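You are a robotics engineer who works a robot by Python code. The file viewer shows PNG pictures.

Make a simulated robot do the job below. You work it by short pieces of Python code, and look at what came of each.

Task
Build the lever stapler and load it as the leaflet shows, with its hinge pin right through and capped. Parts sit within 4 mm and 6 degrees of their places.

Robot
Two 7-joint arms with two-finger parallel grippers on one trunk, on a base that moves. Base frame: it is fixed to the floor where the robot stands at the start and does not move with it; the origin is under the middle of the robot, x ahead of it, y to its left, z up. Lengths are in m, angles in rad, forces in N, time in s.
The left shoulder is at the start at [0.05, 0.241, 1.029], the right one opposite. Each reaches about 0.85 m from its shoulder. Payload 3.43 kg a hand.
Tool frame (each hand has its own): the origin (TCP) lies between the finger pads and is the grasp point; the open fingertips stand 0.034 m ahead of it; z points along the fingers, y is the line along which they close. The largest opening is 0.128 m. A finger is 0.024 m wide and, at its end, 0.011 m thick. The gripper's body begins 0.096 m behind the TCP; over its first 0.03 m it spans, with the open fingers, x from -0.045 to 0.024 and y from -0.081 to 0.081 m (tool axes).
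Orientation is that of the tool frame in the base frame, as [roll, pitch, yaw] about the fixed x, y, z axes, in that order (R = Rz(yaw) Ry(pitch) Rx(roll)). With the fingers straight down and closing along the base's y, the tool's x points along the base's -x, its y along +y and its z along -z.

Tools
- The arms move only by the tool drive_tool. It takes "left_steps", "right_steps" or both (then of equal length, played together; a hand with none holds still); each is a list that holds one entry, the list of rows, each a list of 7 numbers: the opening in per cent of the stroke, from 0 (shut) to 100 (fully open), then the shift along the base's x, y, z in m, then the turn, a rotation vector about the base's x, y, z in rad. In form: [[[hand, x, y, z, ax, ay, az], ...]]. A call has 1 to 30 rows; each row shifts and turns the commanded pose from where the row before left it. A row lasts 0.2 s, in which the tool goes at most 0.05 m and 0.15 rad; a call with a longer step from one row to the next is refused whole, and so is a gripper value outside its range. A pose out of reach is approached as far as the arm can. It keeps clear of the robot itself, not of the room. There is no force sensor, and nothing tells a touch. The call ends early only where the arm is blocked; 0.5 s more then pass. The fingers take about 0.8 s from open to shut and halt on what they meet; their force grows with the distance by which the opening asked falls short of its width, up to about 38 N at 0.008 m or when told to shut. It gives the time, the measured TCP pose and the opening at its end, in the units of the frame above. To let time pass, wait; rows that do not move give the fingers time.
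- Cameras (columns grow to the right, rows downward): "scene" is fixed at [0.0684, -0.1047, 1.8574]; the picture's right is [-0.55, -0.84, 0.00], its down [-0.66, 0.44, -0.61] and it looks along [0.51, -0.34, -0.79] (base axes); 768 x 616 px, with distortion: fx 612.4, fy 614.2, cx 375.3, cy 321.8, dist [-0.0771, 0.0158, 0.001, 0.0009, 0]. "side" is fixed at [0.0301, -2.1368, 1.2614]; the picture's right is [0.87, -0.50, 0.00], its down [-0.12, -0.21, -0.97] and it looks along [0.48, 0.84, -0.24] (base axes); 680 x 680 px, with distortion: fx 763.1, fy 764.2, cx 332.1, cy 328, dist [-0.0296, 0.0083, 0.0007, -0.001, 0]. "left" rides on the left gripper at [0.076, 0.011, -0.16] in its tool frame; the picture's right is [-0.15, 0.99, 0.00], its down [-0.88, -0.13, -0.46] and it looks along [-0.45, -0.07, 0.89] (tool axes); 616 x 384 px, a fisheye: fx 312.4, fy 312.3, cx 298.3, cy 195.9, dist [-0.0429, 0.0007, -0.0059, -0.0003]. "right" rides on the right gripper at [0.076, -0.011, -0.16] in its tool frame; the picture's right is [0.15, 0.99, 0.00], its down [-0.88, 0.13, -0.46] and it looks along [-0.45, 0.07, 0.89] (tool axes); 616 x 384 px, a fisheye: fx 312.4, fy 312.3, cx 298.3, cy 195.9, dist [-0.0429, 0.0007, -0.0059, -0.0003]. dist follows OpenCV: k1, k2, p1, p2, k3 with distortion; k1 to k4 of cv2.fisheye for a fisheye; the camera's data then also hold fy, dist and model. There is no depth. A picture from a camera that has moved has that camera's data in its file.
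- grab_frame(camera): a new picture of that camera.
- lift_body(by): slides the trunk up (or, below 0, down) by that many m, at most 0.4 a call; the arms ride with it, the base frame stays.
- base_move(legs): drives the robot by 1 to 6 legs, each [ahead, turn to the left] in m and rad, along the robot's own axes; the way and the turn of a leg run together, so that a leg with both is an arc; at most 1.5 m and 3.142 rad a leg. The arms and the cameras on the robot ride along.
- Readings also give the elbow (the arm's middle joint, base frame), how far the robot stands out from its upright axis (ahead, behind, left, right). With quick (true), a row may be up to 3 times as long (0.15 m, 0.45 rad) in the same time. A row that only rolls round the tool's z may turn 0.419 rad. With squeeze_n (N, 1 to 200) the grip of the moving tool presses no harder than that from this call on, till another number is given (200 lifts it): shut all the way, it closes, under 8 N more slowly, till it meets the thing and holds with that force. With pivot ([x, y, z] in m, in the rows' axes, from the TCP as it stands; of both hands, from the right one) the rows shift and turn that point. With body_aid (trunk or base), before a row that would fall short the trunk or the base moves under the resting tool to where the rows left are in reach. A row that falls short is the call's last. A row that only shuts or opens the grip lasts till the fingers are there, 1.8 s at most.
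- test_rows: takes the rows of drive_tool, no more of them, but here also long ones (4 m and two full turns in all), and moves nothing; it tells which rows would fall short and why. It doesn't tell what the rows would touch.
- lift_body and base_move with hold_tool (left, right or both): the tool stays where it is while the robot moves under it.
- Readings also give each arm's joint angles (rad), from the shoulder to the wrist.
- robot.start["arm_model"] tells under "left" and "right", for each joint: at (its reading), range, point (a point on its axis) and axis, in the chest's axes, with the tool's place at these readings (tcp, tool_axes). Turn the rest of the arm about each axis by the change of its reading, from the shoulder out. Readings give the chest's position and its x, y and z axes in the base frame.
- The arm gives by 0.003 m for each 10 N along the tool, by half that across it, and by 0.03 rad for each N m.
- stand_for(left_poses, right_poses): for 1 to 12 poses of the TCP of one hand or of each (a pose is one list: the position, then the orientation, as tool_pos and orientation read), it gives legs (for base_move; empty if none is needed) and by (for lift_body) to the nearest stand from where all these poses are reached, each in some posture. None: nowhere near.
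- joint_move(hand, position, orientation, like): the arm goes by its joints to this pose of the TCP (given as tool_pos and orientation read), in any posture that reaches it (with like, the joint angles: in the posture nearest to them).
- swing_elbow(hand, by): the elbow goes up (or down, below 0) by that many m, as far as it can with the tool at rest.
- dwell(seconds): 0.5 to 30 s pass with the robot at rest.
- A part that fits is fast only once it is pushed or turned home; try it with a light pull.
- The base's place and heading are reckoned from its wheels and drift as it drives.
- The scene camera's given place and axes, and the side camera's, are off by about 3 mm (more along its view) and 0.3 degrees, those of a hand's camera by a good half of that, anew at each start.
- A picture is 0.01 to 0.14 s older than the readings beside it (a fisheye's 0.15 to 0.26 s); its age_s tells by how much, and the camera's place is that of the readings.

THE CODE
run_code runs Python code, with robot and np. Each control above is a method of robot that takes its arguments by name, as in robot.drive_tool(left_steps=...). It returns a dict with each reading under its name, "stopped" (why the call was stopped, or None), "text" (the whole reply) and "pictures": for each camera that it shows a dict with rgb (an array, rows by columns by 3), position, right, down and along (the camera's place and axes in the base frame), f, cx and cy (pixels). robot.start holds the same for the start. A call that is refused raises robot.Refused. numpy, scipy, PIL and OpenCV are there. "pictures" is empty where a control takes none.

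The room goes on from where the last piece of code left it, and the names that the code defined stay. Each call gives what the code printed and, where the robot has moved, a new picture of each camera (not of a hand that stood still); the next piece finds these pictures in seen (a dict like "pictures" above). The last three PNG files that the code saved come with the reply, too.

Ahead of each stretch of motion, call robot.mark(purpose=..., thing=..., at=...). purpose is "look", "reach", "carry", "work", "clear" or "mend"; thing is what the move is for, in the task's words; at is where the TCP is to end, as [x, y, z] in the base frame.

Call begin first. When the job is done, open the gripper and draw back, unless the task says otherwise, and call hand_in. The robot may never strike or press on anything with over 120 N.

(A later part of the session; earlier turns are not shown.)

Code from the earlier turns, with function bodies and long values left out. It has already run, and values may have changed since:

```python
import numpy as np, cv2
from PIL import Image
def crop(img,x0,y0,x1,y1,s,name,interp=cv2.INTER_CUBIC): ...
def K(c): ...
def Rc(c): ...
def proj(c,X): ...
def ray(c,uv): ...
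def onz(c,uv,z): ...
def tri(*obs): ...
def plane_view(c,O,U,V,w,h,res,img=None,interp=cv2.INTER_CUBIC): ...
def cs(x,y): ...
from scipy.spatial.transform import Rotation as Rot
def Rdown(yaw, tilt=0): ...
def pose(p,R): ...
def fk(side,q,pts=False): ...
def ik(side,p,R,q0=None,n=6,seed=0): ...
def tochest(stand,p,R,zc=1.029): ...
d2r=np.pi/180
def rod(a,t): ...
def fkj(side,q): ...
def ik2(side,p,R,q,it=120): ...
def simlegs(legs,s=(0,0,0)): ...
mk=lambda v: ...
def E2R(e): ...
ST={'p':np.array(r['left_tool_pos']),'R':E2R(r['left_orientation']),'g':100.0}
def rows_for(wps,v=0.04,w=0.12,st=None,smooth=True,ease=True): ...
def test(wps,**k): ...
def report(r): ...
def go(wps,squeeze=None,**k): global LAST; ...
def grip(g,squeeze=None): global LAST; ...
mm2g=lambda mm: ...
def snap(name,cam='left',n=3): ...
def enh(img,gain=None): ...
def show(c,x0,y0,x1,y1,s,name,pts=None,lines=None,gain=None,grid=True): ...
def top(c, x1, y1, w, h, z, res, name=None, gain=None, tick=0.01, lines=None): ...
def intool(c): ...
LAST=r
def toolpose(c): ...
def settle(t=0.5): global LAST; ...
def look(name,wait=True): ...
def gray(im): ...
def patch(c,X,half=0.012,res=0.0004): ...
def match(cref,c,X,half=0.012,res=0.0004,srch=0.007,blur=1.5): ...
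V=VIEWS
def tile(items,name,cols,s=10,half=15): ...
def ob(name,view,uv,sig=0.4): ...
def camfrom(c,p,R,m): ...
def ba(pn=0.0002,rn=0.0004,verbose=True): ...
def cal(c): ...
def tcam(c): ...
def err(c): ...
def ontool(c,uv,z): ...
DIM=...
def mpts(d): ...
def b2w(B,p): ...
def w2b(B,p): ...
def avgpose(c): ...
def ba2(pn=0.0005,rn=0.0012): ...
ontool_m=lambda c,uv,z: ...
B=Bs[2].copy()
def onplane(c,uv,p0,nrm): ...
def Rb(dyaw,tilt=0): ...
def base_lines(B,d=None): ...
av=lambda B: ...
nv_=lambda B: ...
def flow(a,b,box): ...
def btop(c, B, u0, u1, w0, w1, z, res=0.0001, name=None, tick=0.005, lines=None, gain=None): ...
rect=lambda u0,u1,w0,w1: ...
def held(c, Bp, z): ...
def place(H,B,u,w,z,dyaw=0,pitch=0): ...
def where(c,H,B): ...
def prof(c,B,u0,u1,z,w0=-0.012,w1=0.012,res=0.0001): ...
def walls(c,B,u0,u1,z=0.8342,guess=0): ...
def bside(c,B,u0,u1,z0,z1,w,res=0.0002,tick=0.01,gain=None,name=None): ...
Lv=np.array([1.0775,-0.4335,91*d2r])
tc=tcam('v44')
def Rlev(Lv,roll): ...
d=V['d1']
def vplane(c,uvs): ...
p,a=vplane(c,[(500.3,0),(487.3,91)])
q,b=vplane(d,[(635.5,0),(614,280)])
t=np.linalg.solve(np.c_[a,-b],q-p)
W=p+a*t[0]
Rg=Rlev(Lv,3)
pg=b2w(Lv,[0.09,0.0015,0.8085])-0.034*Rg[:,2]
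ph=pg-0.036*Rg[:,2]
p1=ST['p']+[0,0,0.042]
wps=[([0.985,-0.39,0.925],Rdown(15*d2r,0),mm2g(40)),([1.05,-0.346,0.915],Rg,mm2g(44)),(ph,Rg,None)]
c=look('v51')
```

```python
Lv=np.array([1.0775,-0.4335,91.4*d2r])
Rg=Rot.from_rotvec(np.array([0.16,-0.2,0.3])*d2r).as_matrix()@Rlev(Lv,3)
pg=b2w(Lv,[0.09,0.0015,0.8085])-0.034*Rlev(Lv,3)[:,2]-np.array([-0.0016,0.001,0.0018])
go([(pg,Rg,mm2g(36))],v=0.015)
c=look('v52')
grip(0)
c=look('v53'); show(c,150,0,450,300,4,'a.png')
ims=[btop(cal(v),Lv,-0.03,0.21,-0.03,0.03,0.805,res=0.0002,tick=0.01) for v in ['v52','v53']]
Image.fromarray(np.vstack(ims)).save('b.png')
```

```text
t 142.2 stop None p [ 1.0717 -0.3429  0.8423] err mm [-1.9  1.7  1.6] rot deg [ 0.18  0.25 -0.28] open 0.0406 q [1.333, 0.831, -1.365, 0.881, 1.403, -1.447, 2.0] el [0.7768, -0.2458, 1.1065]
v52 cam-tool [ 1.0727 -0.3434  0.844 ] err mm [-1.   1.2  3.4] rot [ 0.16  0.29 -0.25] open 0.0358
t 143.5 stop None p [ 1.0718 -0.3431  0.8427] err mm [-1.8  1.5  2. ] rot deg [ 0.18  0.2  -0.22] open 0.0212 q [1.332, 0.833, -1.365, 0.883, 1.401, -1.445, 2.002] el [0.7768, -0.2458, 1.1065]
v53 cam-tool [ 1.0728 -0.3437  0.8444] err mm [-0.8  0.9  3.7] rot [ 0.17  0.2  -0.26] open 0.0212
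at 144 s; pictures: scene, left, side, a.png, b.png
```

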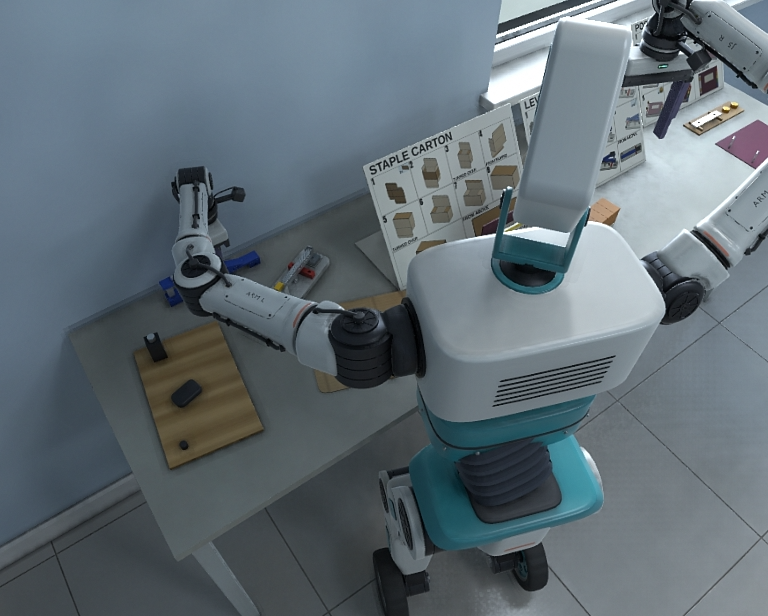

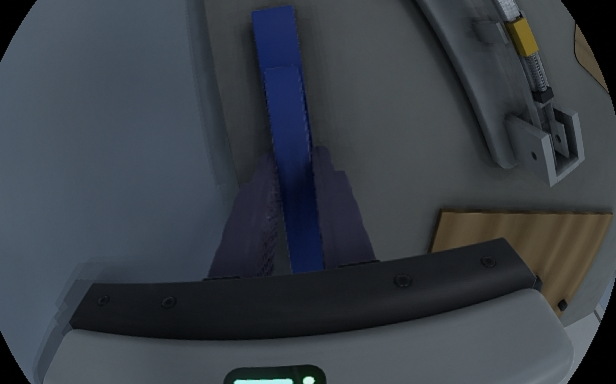

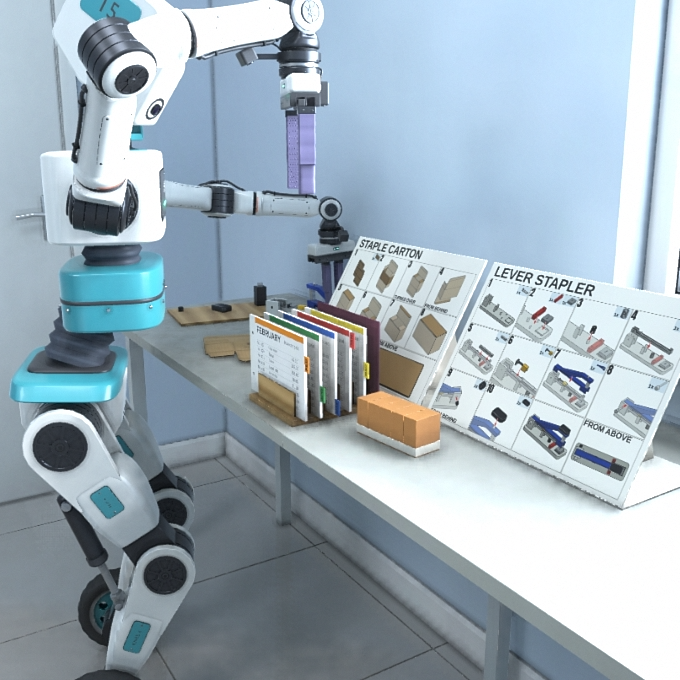

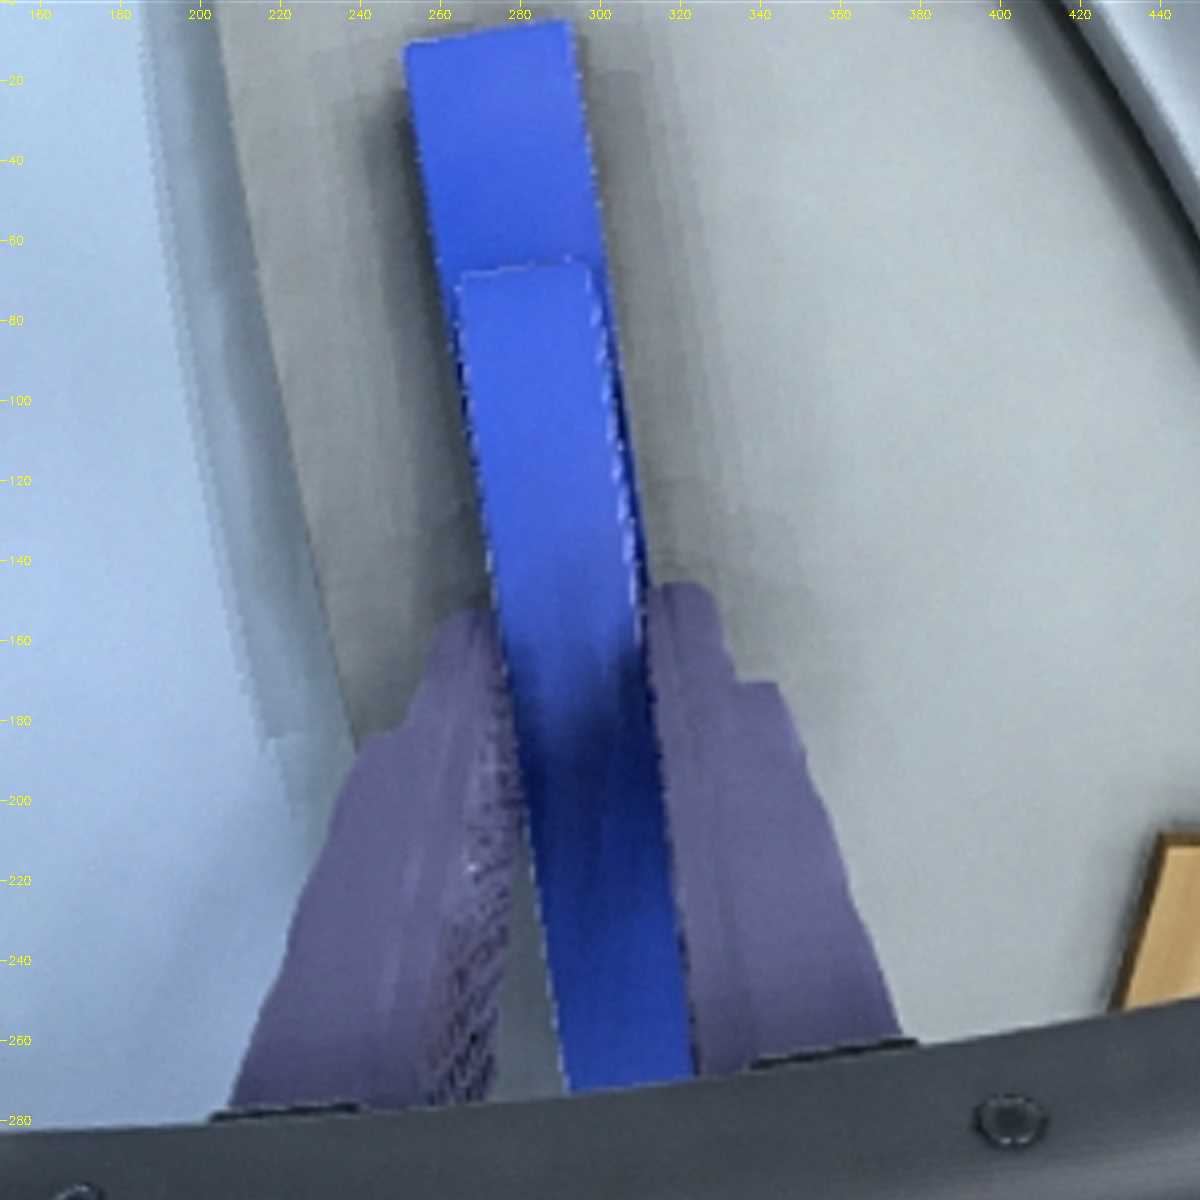

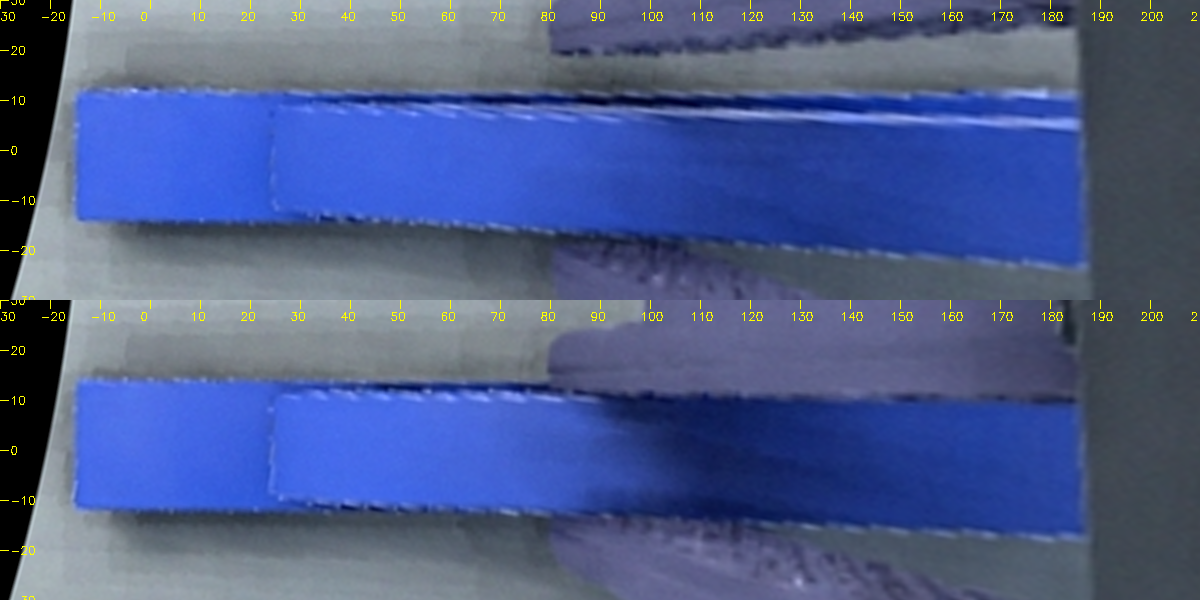

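```python
tc=tcam('v53')
print('rear corners in tool',ontool('v53',[(250.7,11),(292.3,5)],0.0378))
HL=(np.array([0.0902,0,0.0525]),np.diag([-1.,1,-1]))
pf,Rf=place(HL,B,0,0.0002,0.8333); print(pf)
ERR=np.array([-0.0008,0.0018,0.0012])
Rc_=Rot.from_rotvec(np.array([0.0,-0.15,0.1])*d2r).as_matrix()@Rf
ph=pf-ERR+[0,0,0.029]
robot.mark(purpose='carry',thing='lever',at=list(map(float,pf)))
p0=ST['p'].copy()
wps=[(p0+[-0.004,0,0.03],None,None),([1.03,-0.35,0.935],Rdown(82*d2r,0),None),([0.975,-0.385,0.95],Rdown(20*d2r,0),None),(ph+[0,0,0.022],Rc_,None),(ph,Rc_,None)]
test(wps,w=0.13,v=0.025)
go(wps,w=0.13,v=0.025)
c=look('v54'); show(c,150,0,450,300,4,'a.png')
print(flow('v53','v54',(262,20,296,120)))
ims=[btop(cal('v54'),B,-0.03,0.21,-0.045,0.045,z,res=0.0002,tick=0.01) for z in [c['cp'][2]-0.0378,0.849,DIM['zt']]]
Image.fromarray(np.vstack(ims)).save('b.png')
```

```text
rear corners in tool [[ 0.1052 -0.0117  0.0378]
 [ 0.1045  0.0138  0.0378]]
[ 0.9301 -0.4378  0.8858]
26 every row is in reach
t 149.6 stop None p [ 0.9297 -0.4372  0.9157] err mm [-1.2  2.4  2.1] rot deg [ 0.05 -0.19 -0.16] open 0.0212 q [1.414, 1.025, -1.375, 1.682, 1.491, -1.637, -0.07] el [0.7511, -0.1955, 1.131]
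v54 cam-tool [ 0.9295 -0.4377  0.9161] err mm [-1.3  1.8  2.5] rot [ 0.12 -0.15 -0.02] open 0.0212
Traceback (most recent call last):
  File "code84", line 14, in <module>
    print(flow('v53','v54',(262,20,296,120)))
          ~~~~^^^^^^^^^^^^^^^^^^^^^^^^^^^^^^
  File "code31", line 7, in flow
    W=np.eye(2,3,dtype=np.float32); cc,W=cv2.findTransformECC(A,Bb,W,cv2.MOTION_TRANSLATION,(3,100,1e-6),None,3); return np.round(W[:,2],2),round(cc,3)
                                         ~~~~~~~~~~~~~~~~~~~~^^^^^^^^^^^^^^^^^^^^^^^^^^^^^^^^^^^^^^^^^^^^^^^^^^^
cv2.error: OpenCV(4.12.0) /io/opencv/modules/video/src/ecc.cpp:589: error: (-7:Iterations do not converge) The algorithm stopped before its convergence. The correlation is going to be minimized. Images may be uncorrelated or non-overlapped in function 'findTransformECC'
at 150 s; pictures: scene, left, side, a.png
```

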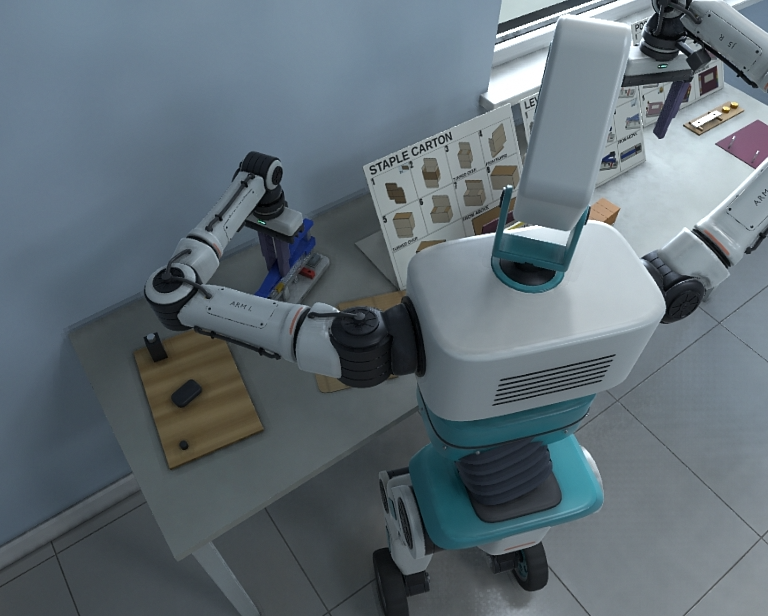

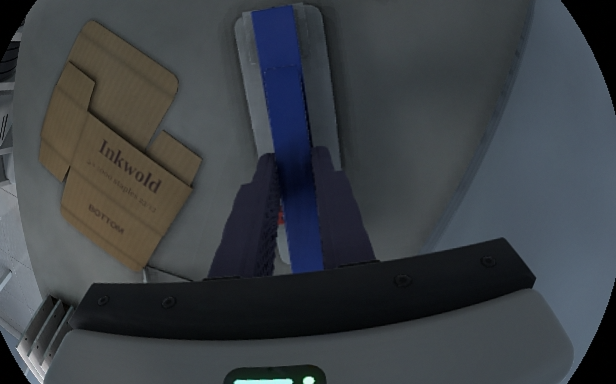

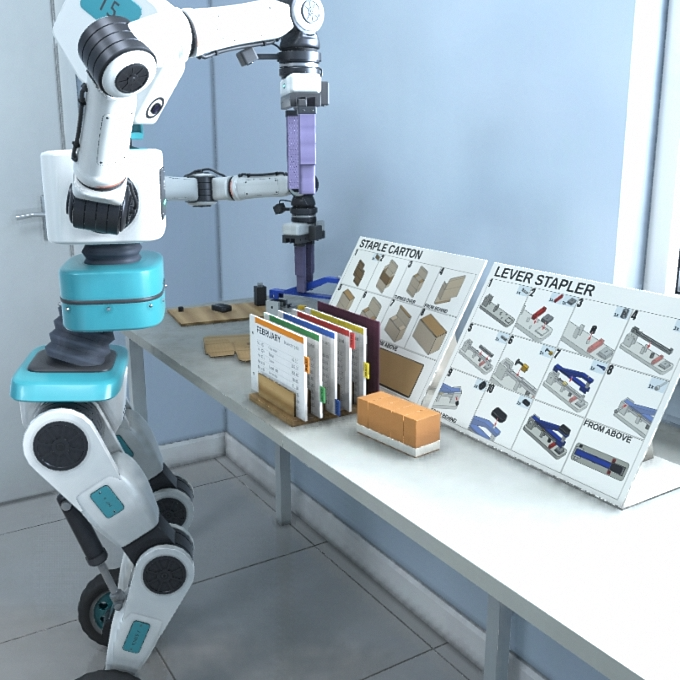

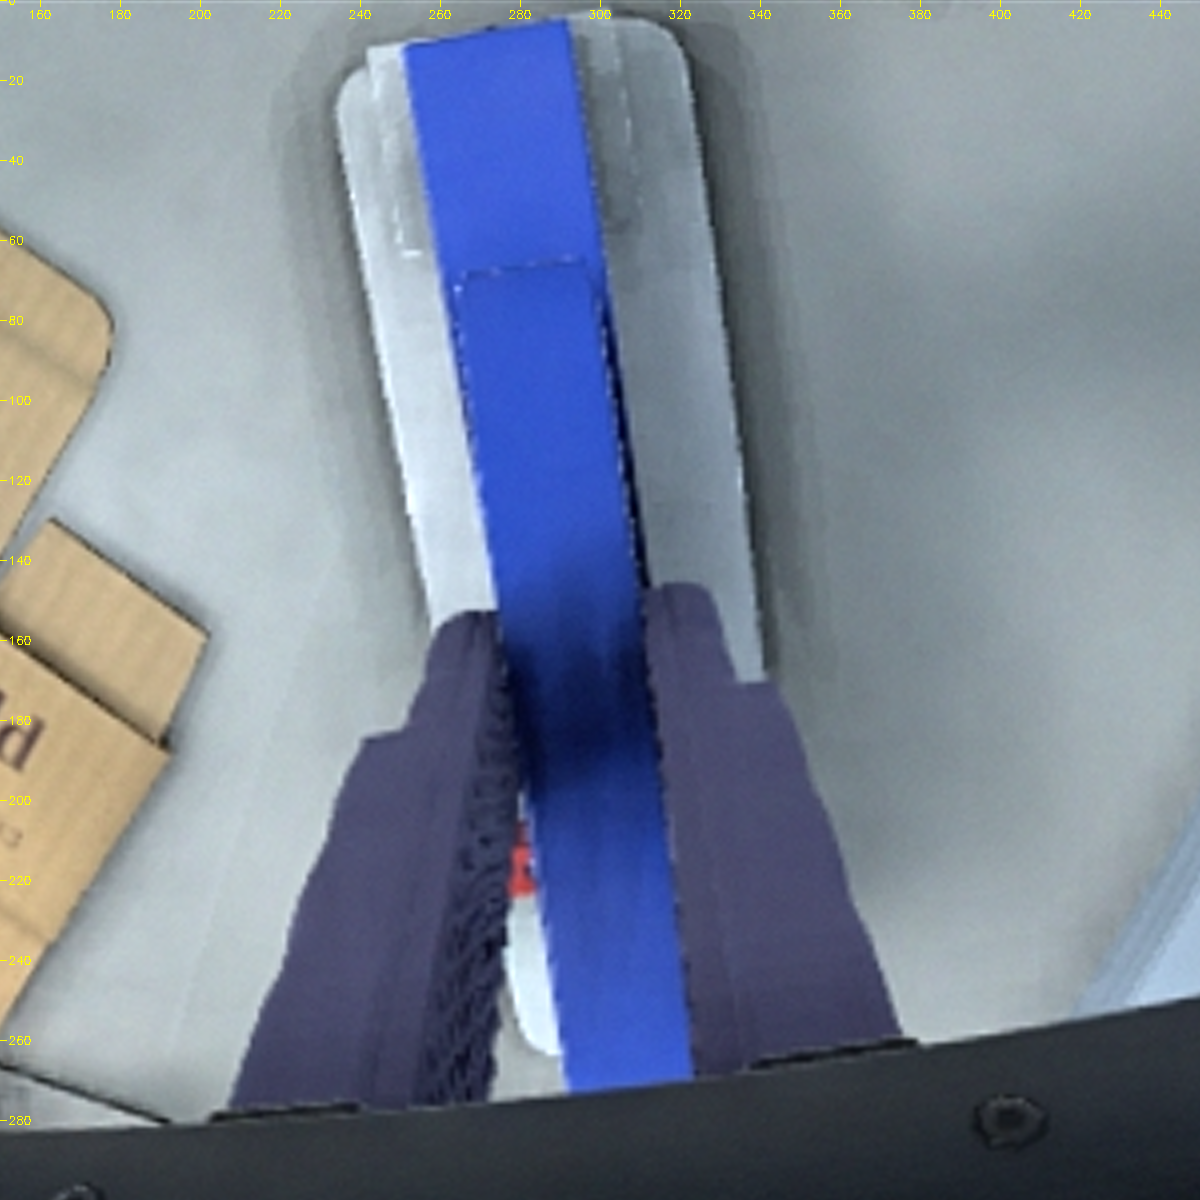

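```python
c=V['v54']; cc=cal('v54')
zl=c['cp'][2]-0.0378
ims=[btop(cc,B,-0.035,0.105,-0.045,0.045,z,res=0.0002,tick=0.01) for z in [zl,0.849,DIM['zt']]]
Image.fromarray(np.vstack(ims)).save('b.png')
ims=[btop(cc,B,-0.03,0.03,-0.03,0.03,z,res=0.0001,tick=0.005) for z in [zl,0.849]]
Image.fromarray(np.hstack(ims)).save('a.png')
def edge(cc,B,u0,u1,z,wg,half=0.003,chan=None,res=0.00005):
    im=plane_view(cc,b2w(B,[u0,wg-half,z]),av(B),nv_(B),u1-u0,2*half,res,cc['f32'])
    pr=(im.mean(2) if chan is None else im@np.array(chan,float)).mean(1)
    g=np.abs(np.gradient(cv2.GaussianBlur(pr[:,None].astype(np.float32),(0,0),4)[:,0]))
    return wg-half+np.argmax(g)*res
for u0 in [-0.012,0.0,0.012,0.024]:
    e=[edge(cc,B,u0,u0+0.01,zl,s*0.0128,chan=[-1,0,1]) for s in(-1,1)]; print('lever',u0,np.round(np.array(e+[np.mean(e)])*1e3,2))
for u0 in [-0.015,0.0,0.02,0.04,0.06,0.075]:
    e=[edge(cc,B,u0,u0+0.015,DIM['zt'],s*0.0378) for s in(-1,1)]; print('plate',u0,np.round(np.array(e+[np.mean(e)])*1e3,2))
# sloped handle edges: plane z = zl + slope*(u-0.025)
for sl in [0.34]:
  for u0 in [0.03,0.05,0.07,0.09,0.11,0.13,0.145]:
    z=zl+sl*(u0+0.002-0.025)
    e=[edge(cc,B,u0,u0+0.004,z,s*0.0108,half=0.002,chan=[-1,0,1]) for s in(-1,1)]; print('handle',u0,np.round(np.array(e+[np.mean(e),e[1]-e[0]])*1e3,2))
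```

```text
lever -0.012 [-12.2  13.4   0.6]
lever 0.0 [-12.25  13.25   0.5 ]
lever 0.012 [-12.25  13.25   0.5 ]
lever 0.024 [-12.3   13.2    0.45]
plate -0.015 [-38.4   37.95  -0.23]
plate 0.0 [-38.2   37.85  -0.18]
plate 0.02 [-38.5   37.85  -0.33]
plate 0.04 [-38.6   37.85  -0.38]
plate 0.06 [-38.15  37.85  -0.15]
plate 0.075 [-38.5  37.9  -0.3]
handle 0.03 [-12.1   10.6   -0.75  22.7 ]
handle 0.05 [-11.  11.   0.  22.]
handle 0.07 [-10.7  10.9   0.1  21.6]
handle 0.09 [-11.25  10.15  -0.55  21.4 ]
handle 0.11 [-11.65  10.05  -0.8   21.7 ]
handle 0.13 [-11.2   9.8  -0.7  21. ]
handle 0.145 [-11.35   9.35  -1.    20.7 ]
at 150 s; pictures: b.png, a.png
```

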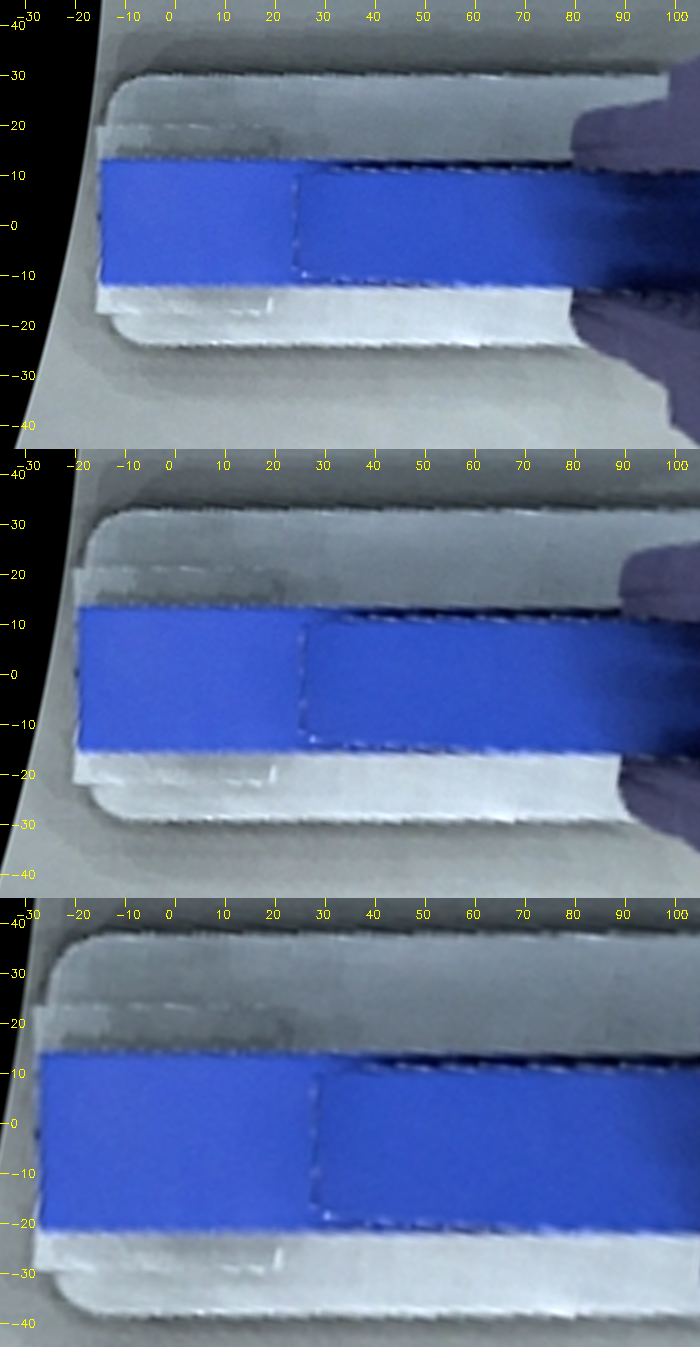

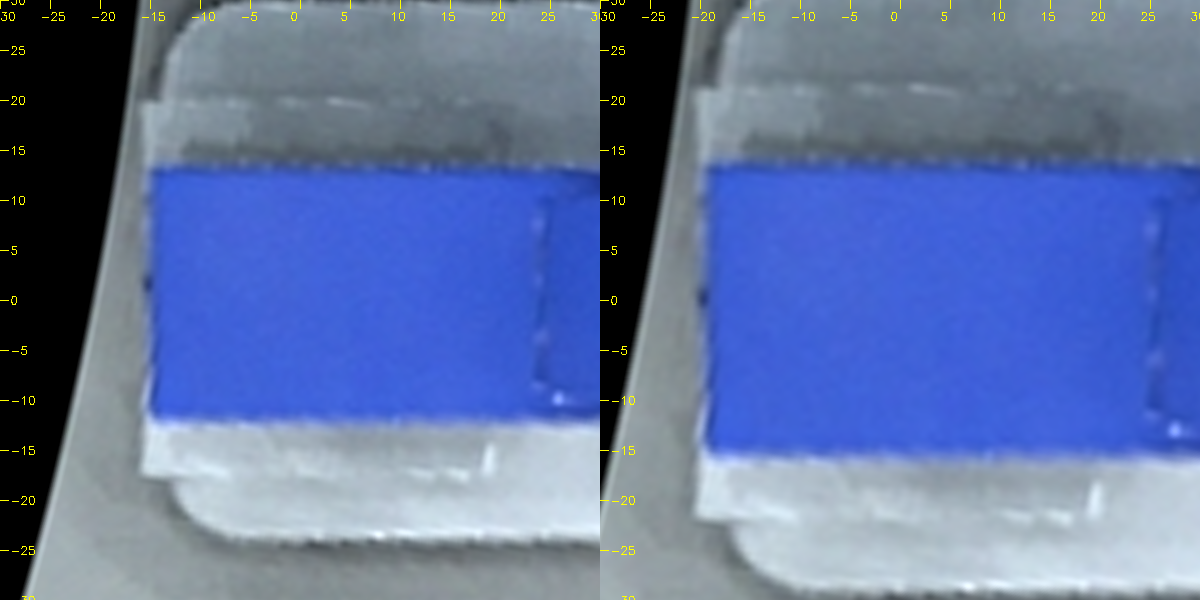

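```python
us=np.arange(-0.012,0.075,0.006); es=np.array([edge(cc,B,u0,u0+0.006,zl,0.0133,half=0.0012,chan=[1,1,0]) for u0 in us]); print(np.round(es*1e3,2)); k=np.polyfit(us+0.003,es,1); print('yaw',k[0]/d2r,k[1])
print('tool in B',w2b(B,c['cp']),np.round(Rot.from_matrix(c['cR']@Rb(0).T).as_rotvec()/d2r,2))
for v in ['v39','v40','v41','v42','v45','v46','v47','v48','v49','v50']:
    print(v,np.round(w2b(B,V[v]['cp']),3),V[v]['open'])
ims=[btop(cal(v),B,0.08,0.25,-0.045,0.045,z,res=0.0002,tick=0.01) for v,z in [('v42',0.8433),('v42',DIM['zt']),('v40',0.8433)]]
Image.fromarray(np.vstack(ims)).save('b.png')
```

```text
[13.45 13.5  13.35 13.25 13.1  13.3  13.1  12.95 13.05 12.9  12.9  13.05 12.8  13.   12.9 ]
yaw -0.40413987335121293 0.01333943452380953
tool in B [ 0.0899 -0.0003  0.9161] [ 0.12 -0.3   0.08]
v39 [ 0.12  -0.     0.883] 0.0124
v40 [0.121 0.001 0.87 ] 0.0124
v41 [0.124 0.001 0.868] 0.0124
v42 [0.124 0.001 0.868] 0.0245
v45 [ 0.079 -0.     0.889] 0.012
v46 [0.08  0.    0.887] 0.012
v47 [0.082 0.001 0.871] 0.012
v48 [ 0.079 -0.001  0.87 ] 0.012
v49 [0.08  0.    0.871] 0.012
v50 [0.079 0.002 0.871] 0.0257
at 150 s; pictures: b.png
```

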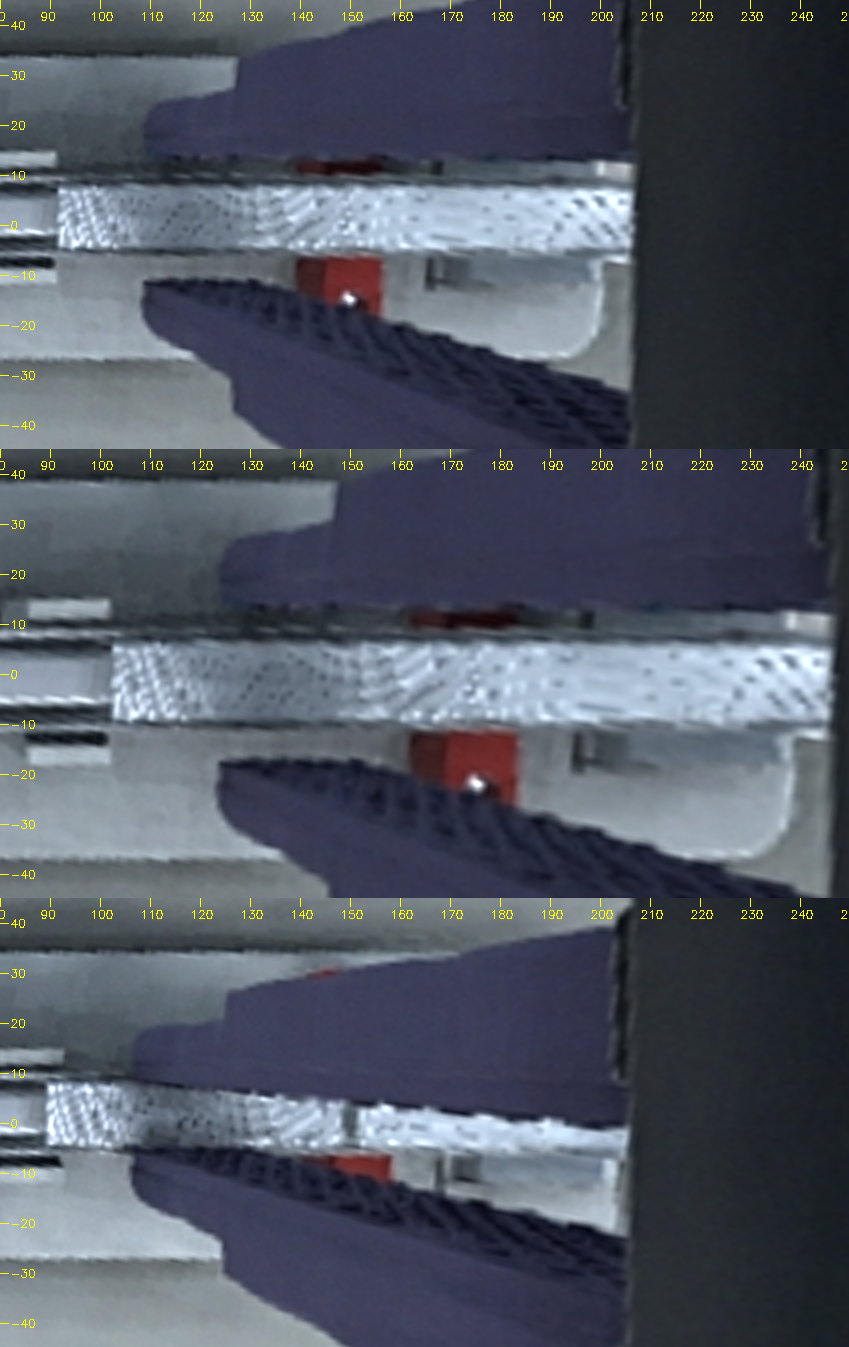

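```python
for v in ['v42','v50']:
    k=cal(v); print(v)
    for u0 in [0.0,0.02,0.04,0.06,0.08,0.10]:
        try:
            e=[edge(k,B,u0,u0+0.015,DIM['zt'],s*0.0378+0.001) for s in(-1,1)]; print(' plate',u0,np.round(np.array(e+[np.mean(e),e[1]-e[0]])*1e3,2))
        except Exception as ex: pass
    for u0 in [0.095,0.11,0.125,0.14,0.155,0.17,0.185]:
        e=[edge(k,B,u0,u0+0.012,0.841,s*0.0064+0.0014,half=0.0018) for s in(-1,1)]; print(' strip',u0,np.round(np.array(e+[np.mean(e),e[1]-e[0]])*1e3,2))
ims=[btop(cal(v),B,-0.02,0.22,-0.045,0.045,z,res=0.0002,tick=0.01) for v,z in [('v50',0.841),('v50',DIM['zt']),('v50',0.8342)]]
Image.fromarray(np.vstack(ims)).save('b.png')
```

```text
v42
 plate 0.0 [-36.95  38.4    0.72  75.35]
 plate 0.02 [-36.95  38.55   0.8   75.5 ]
 plate 0.04 [-36.95  38.55   0.8   75.5 ]
 plate 0.06 [-36.85  38.5    0.82  75.35]
 plate 0.08 [-36.9   38.65   0.87  75.55]
 plate 0.1 [-36.85  38.65   0.9   75.5 ]
 strip 0.095 [-4.65  7.75  1.55 12.4 ]
 strip 0.11 [-6.3   7.95  0.83 14.25]
 strip 0.125 [-4.6   7.7   1.55 12.3 ]
 strip 0.14 [-6.4   7.7   0.65 14.1 ]
 strip 0.155 [-4.95  7.75  1.4  12.7 ]
 strip 0.17 [-4.65  7.45  1.4  12.1 ]
 strip 0.185 [-4.9   7.55  1.32 12.45]
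v50
 plate 0.0 [-37.2  38.8   0.8  76. ]
 plate 0.02 [-37.05  38.8    0.88  75.85]
 plate 0.04 [-37.1   38.85   0.87  75.95]
 plate 0.06 [-37.1   39.05   0.98  76.15]
 plate 0.08 [-36.95  39.     1.02  75.95]
 plate 0.1 [-39.2   38.35  -0.43  77.55]
 strip 0.095 [-4.4   7.95  1.78 12.35]
 strip 0.11 [-4.35  7.95  1.8  12.3 ]
 strip 0.125 [-4.6   8.05  1.72 12.65]
 strip 0.14 [-6.35  7.75  0.7  14.1 ]
 strip 0.155 [-4.3   7.8   1.75 12.1 ]
 strip 0.17 [-6.3   7.15  0.43 13.45]
 strip 0.185 [-4.6  8.2  1.8 12.8]
at 150 s; pictures: b.png
```

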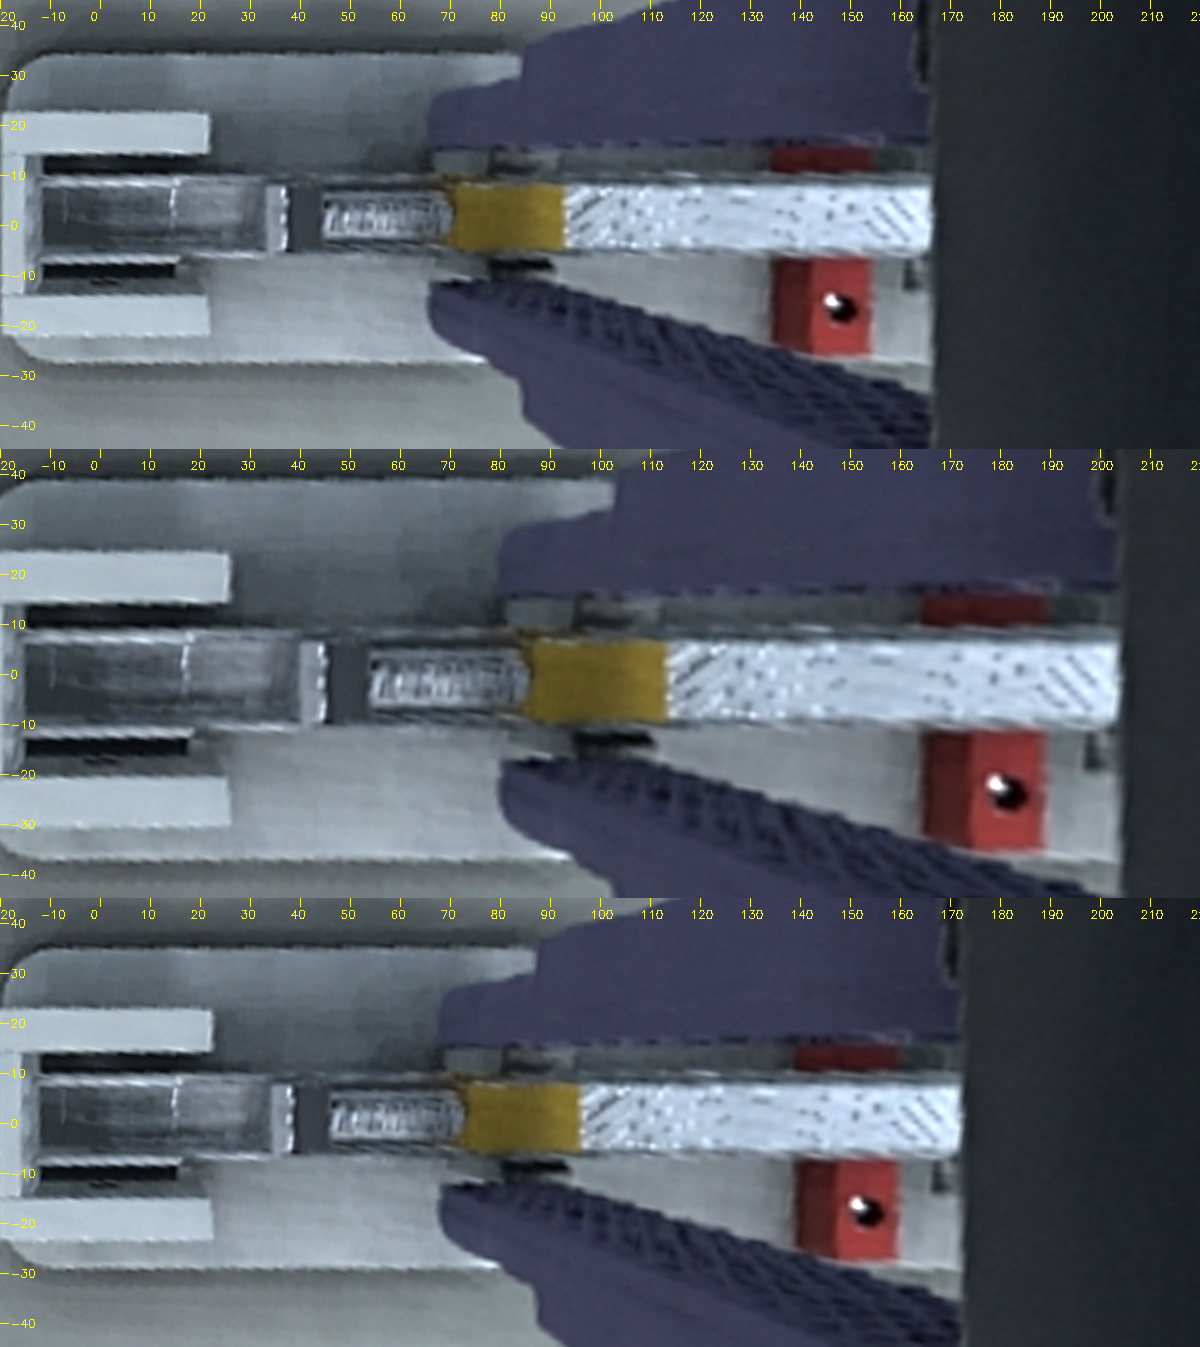

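```python
ims=[btop(cal('v50'),B,-0.025,0.035,-0.03,0.03,z,res=0.0001,tick=0.005) for z in [0.849,0.8435]]
ims2=[btop(cal('v49'),B,-0.025,0.035,-0.03,0.03,z,res=0.0001,tick=0.005) for z in [0.849,0.8435]]
Image.fromarray(np.vstack([np.hstack(ims),np.hstack(ims2)])).save('a.png')
import matplotlib; matplotlib.use('Agg'); import matplotlib.pyplot as plt
fig,ax=plt.subplots(2,1,figsize=(13,9))
for a_,z in zip(ax,[0.849,0.8435]):
    for v in ['v50','v49','v45','v42']:
        w,p=prof(cal(v),B,0.003,0.012,z,-0.026,0.026); a_.plot(w*1e3,p/p.max(),label=v)
    a_.grid(); a_.set_xticks(range(-26,27,2)); a_.legend(); a_.set_title(str(z))
fig.savefig('b.png')
# lever nose from the front
Lv0=np.array([1.0775,-0.4335,91.4*d2r])
ims=[enh(plane_view(cal(v),b2w(Lv0,[0.221,0.025,0.815]),-nv_(Lv0),[0,0,-1],0.05,0.04,0.0001,V[v]['f32'])) for v in ['v36','v37']]
Image.fromarray(np.hstack(ims)).save('c.png')
```

```text
Traceback (most recent call last):
  File "code88", line 4, in <module>
    import matplotlib; matplotlib.use('Agg'); import matplotlib.pyplot as plt
    ^^^^^^^^^^^^^^^^^
ModuleNotFoundError: No module named 'matplotlib'
at 150 s; pictures: a.png
```

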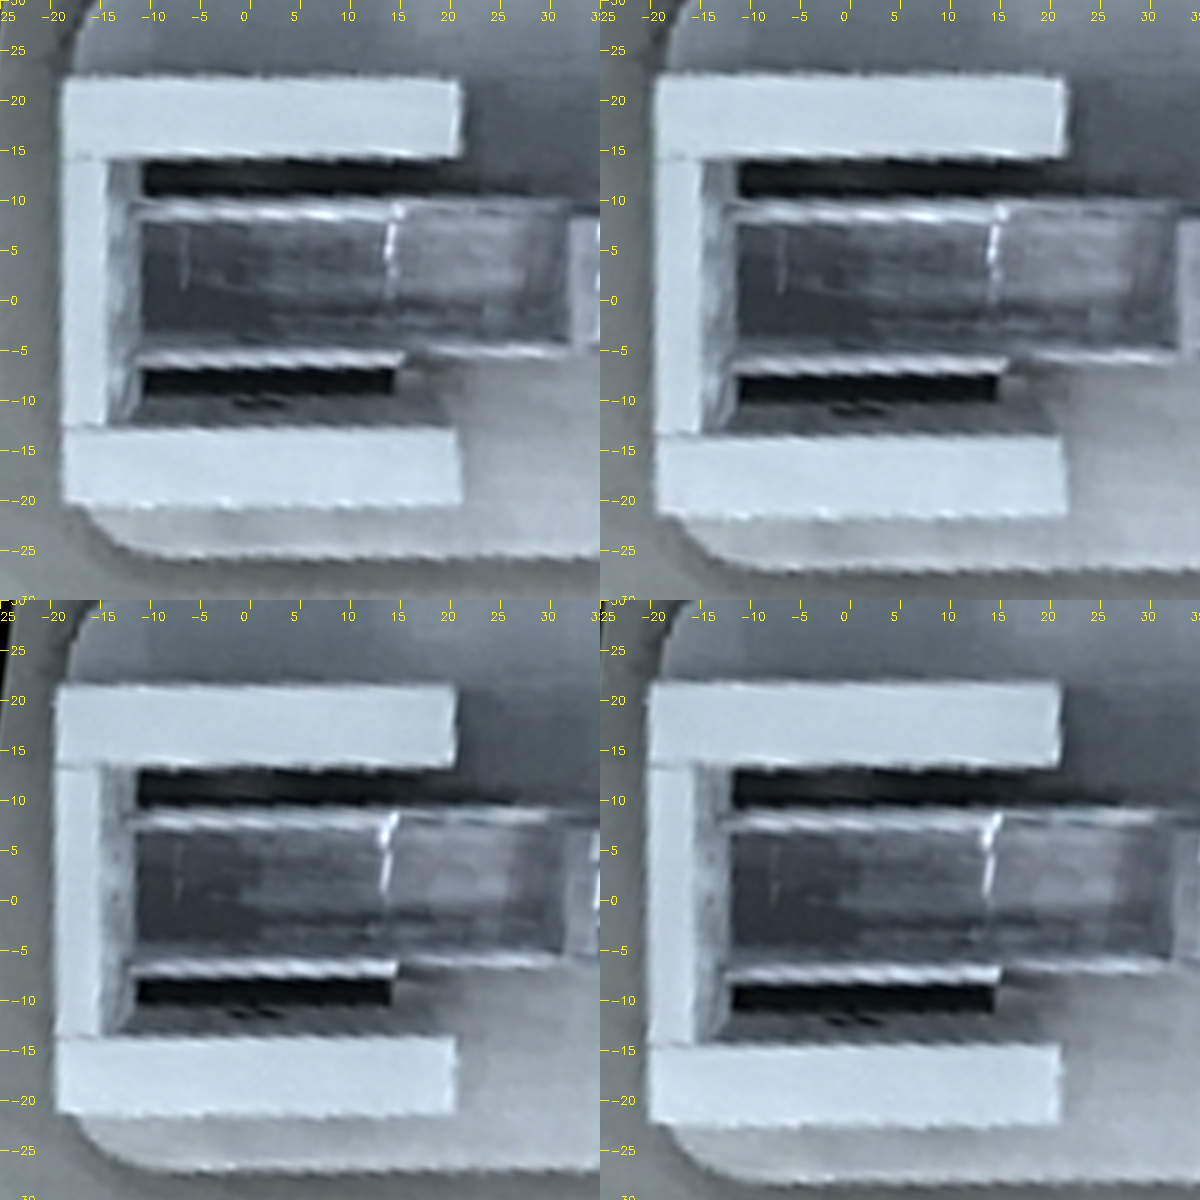

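```python
def adj(du=0,dw=0,dz=0,yaw=0,roll=0,pitch=0,piv=None):
    # small correction in the stapler's frame (mm, deg) about a pivot given in the tool frame
    dR=Rot.from_rotvec((np.array([0,0,yaw])+av(B)*roll+nv_(B)*pitch)*d2r).as_matrix()
    r=ST['R']@(np.zeros(3) if piv is None else np.array(piv))
    return ST['p']+r-dR@r+(av(B)*du+nv_(B)*dw+np.array([0,0,dz]))*1e-3, dR@ST['R']
def levmeas(v):
    c=V[v]; cc=cal(v); zl=(c['cp']+c['cR']@np.array([0.09,0,0.0378]))[2]
    e=[edge(cc,B,-0.012,0.012,zl,s*0.0128,chan=[-1,0,1]) for s in(-1,1)]
    us=np.arange(-0.012,0.075,0.006); es=np.array([edge(cc,B,u0,u0+0.006,zl,e[1],half=0.0014,chan=[1,1,0]) for u0 in us]); k=np.polyfit(us+0.003,es,1)
    us2=np.arange(-0.01,0.08,0.01); pl=np.array([np.mean([edge(cc,B,u0,u0+0.01,DIM['zt'],s*0.0378) for s in(-1,1)]) for u0 in us2]); k2=np.polyfit(us2+0.005,pl,1)
    print('ztop %.4f lever w %.2f width %.2f yaw %.2f | plate w %.2f yaw %.2f'%(zl,np.mean(e)*1e3,(e[1]-e[0])*1e3,k[0]/d2r,k2[1]*1e3,k2[0]/d2r))
    ims=[btop(cc,B,-0.03,0.03,-0.03,0.03,z,res=0.0001,tick=0.005) for z in [zl,0.849]]
    Image.fromarray(np.hstack(ims)).save('a.png')
p,R=adj(du=0.8,dw=-0.5,dz=-4.5,yaw=0.37,roll=-0.25,piv=[0.09,0,0.0378])
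go([(p,R,None)],v=0.003)
c=look('v55'); levmeas('v55')
```

```text
t 151.0 stop None p [ 0.9302 -0.4377  0.9118] err mm [-1.3  2.5  2.7] rot deg [-0.2 -0.2 -0.3] open 0.0212 q [1.405, 1.023, -1.377, 1.672, 1.492, -1.627, -0.079] el [0.7507, -0.195, 1.1306]
v55 cam-tool [ 0.9311 -0.4374  0.911 ] err mm [-0.3  2.8  1.9] rot [-0.14 -0.09 -0.41] open 0.0212
ztop 0.8729 lever w 1.87 width 25.65 yaw 0.13 | plate w 0.86 yaw 0.03
at 151 s; pictures: scene, left, side, a.png
```

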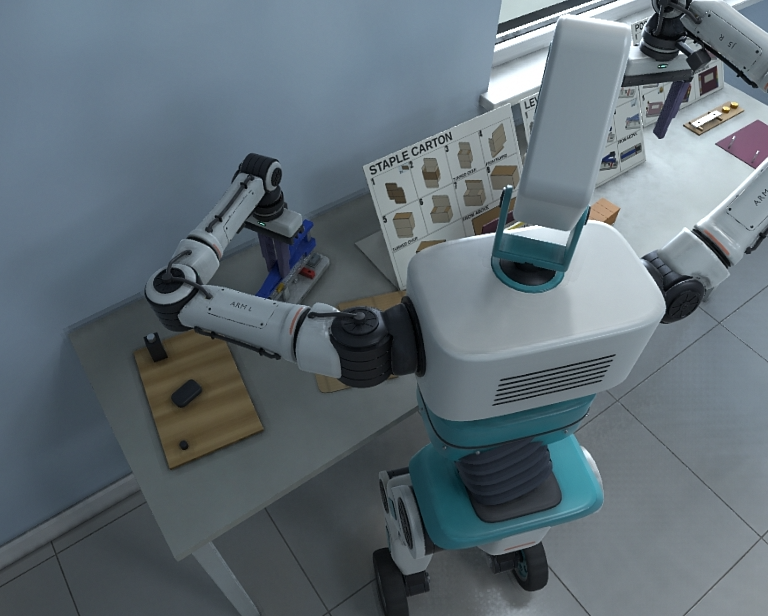

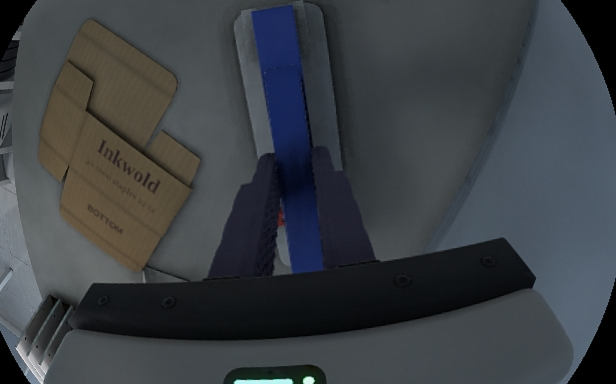

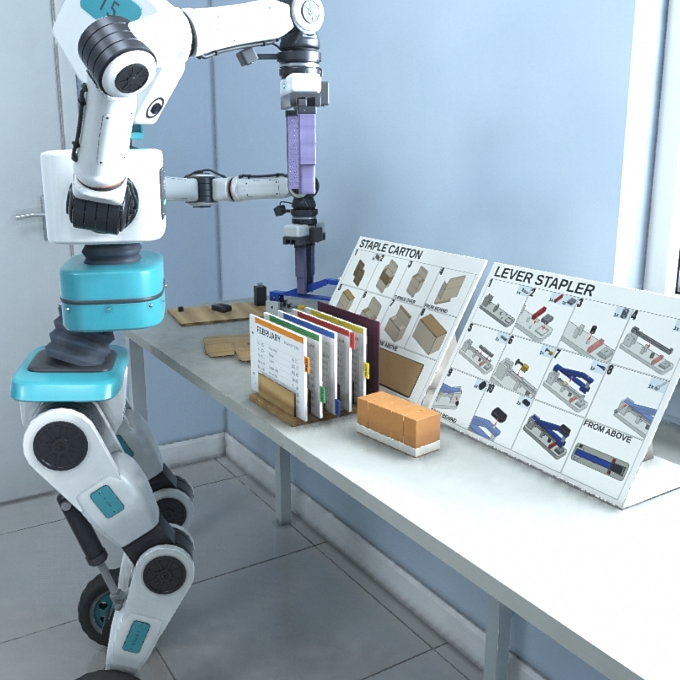

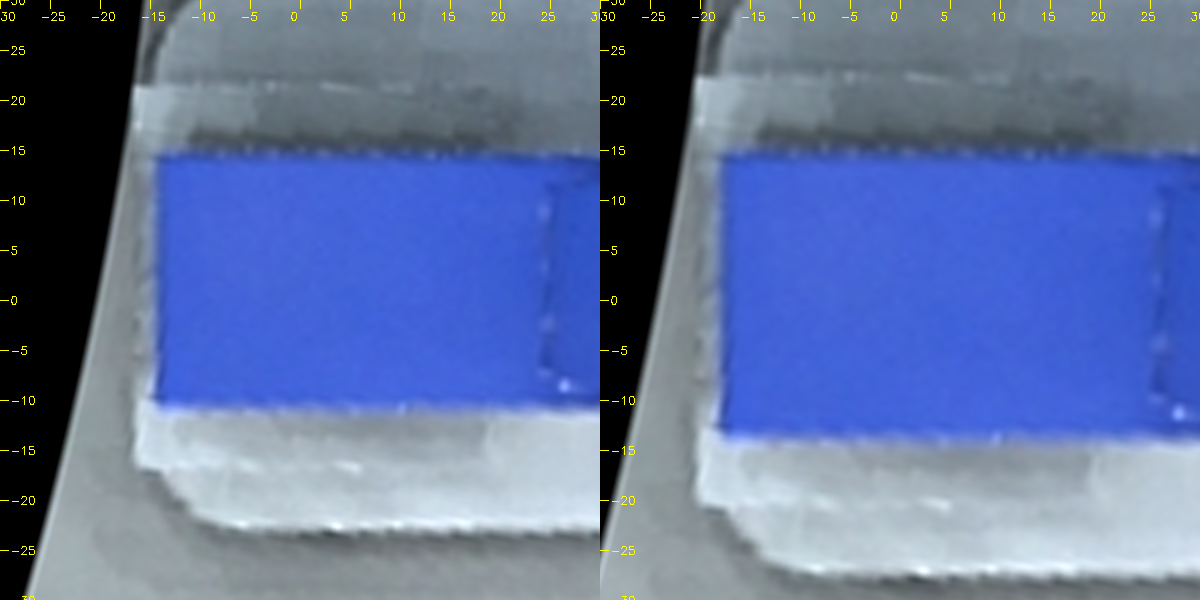

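```python
def stretch(cc,Fr,u0,u1,w0,w1,zf,ru=0.00015,rw=0.00004,gain=None):
    us=np.arange(u0,u1,ru); ws=np.arange(w1,w0,-rw); U,Wv=np.meshgrid(us,ws)
    X=b2w(Fr,np.stack([U,Wv,zf(U)],-1)); uv=proj(cc,X.reshape(-1,3)).reshape(U.shape+(2,)).astype(np.float32)
    im=cv2.remap(cc['f32'],uv[...,0],uv[...,1],cv2.INTER_CUBIC); im=cv2.GaussianBlur(im,(0,0),sigmaX=8,sigmaY=0.1); im=enh(im,gain).copy()
    for k in range(int(np.ceil(u0/0.01)),int(u1/0.01)+1):
        x=int((k*0.01-u0)/ru); cv2.line(im,(x,0),(x,8),(255,255,0),1); cv2.putText(im,str(k*10),(x-10,20),0,0.38,(255,255,0),1)
    for k in range(int(np.ceil(w0/0.001)),int(w1/0.001)+1):
        y=int((w1-k*0.001)/rw); cv2.line(im,(0,y),(8,y),(255,255,0),1); cv2.putText(im,str(k),(10,y+4),0,0.38,(255,255,0),1)
        for x in range(60,im.shape[1],50): cv2.line(im,(x,y),(x+2,y),(255,255,0),1)
    return im
for v,f in [('v55','a.png'),('v54','b.png')]:
    c=V[v]; zl=(c['cp']+c['cR']@np.array([0.09,0,0.0378]))[2]
    Image.fromarray(stretch(cal(v),B,-0.018,0.17,-0.018,0.018,lambda U:zl+0*U)).save(f)
```

```text
at 151 s; pictures: a.png, b.png
```

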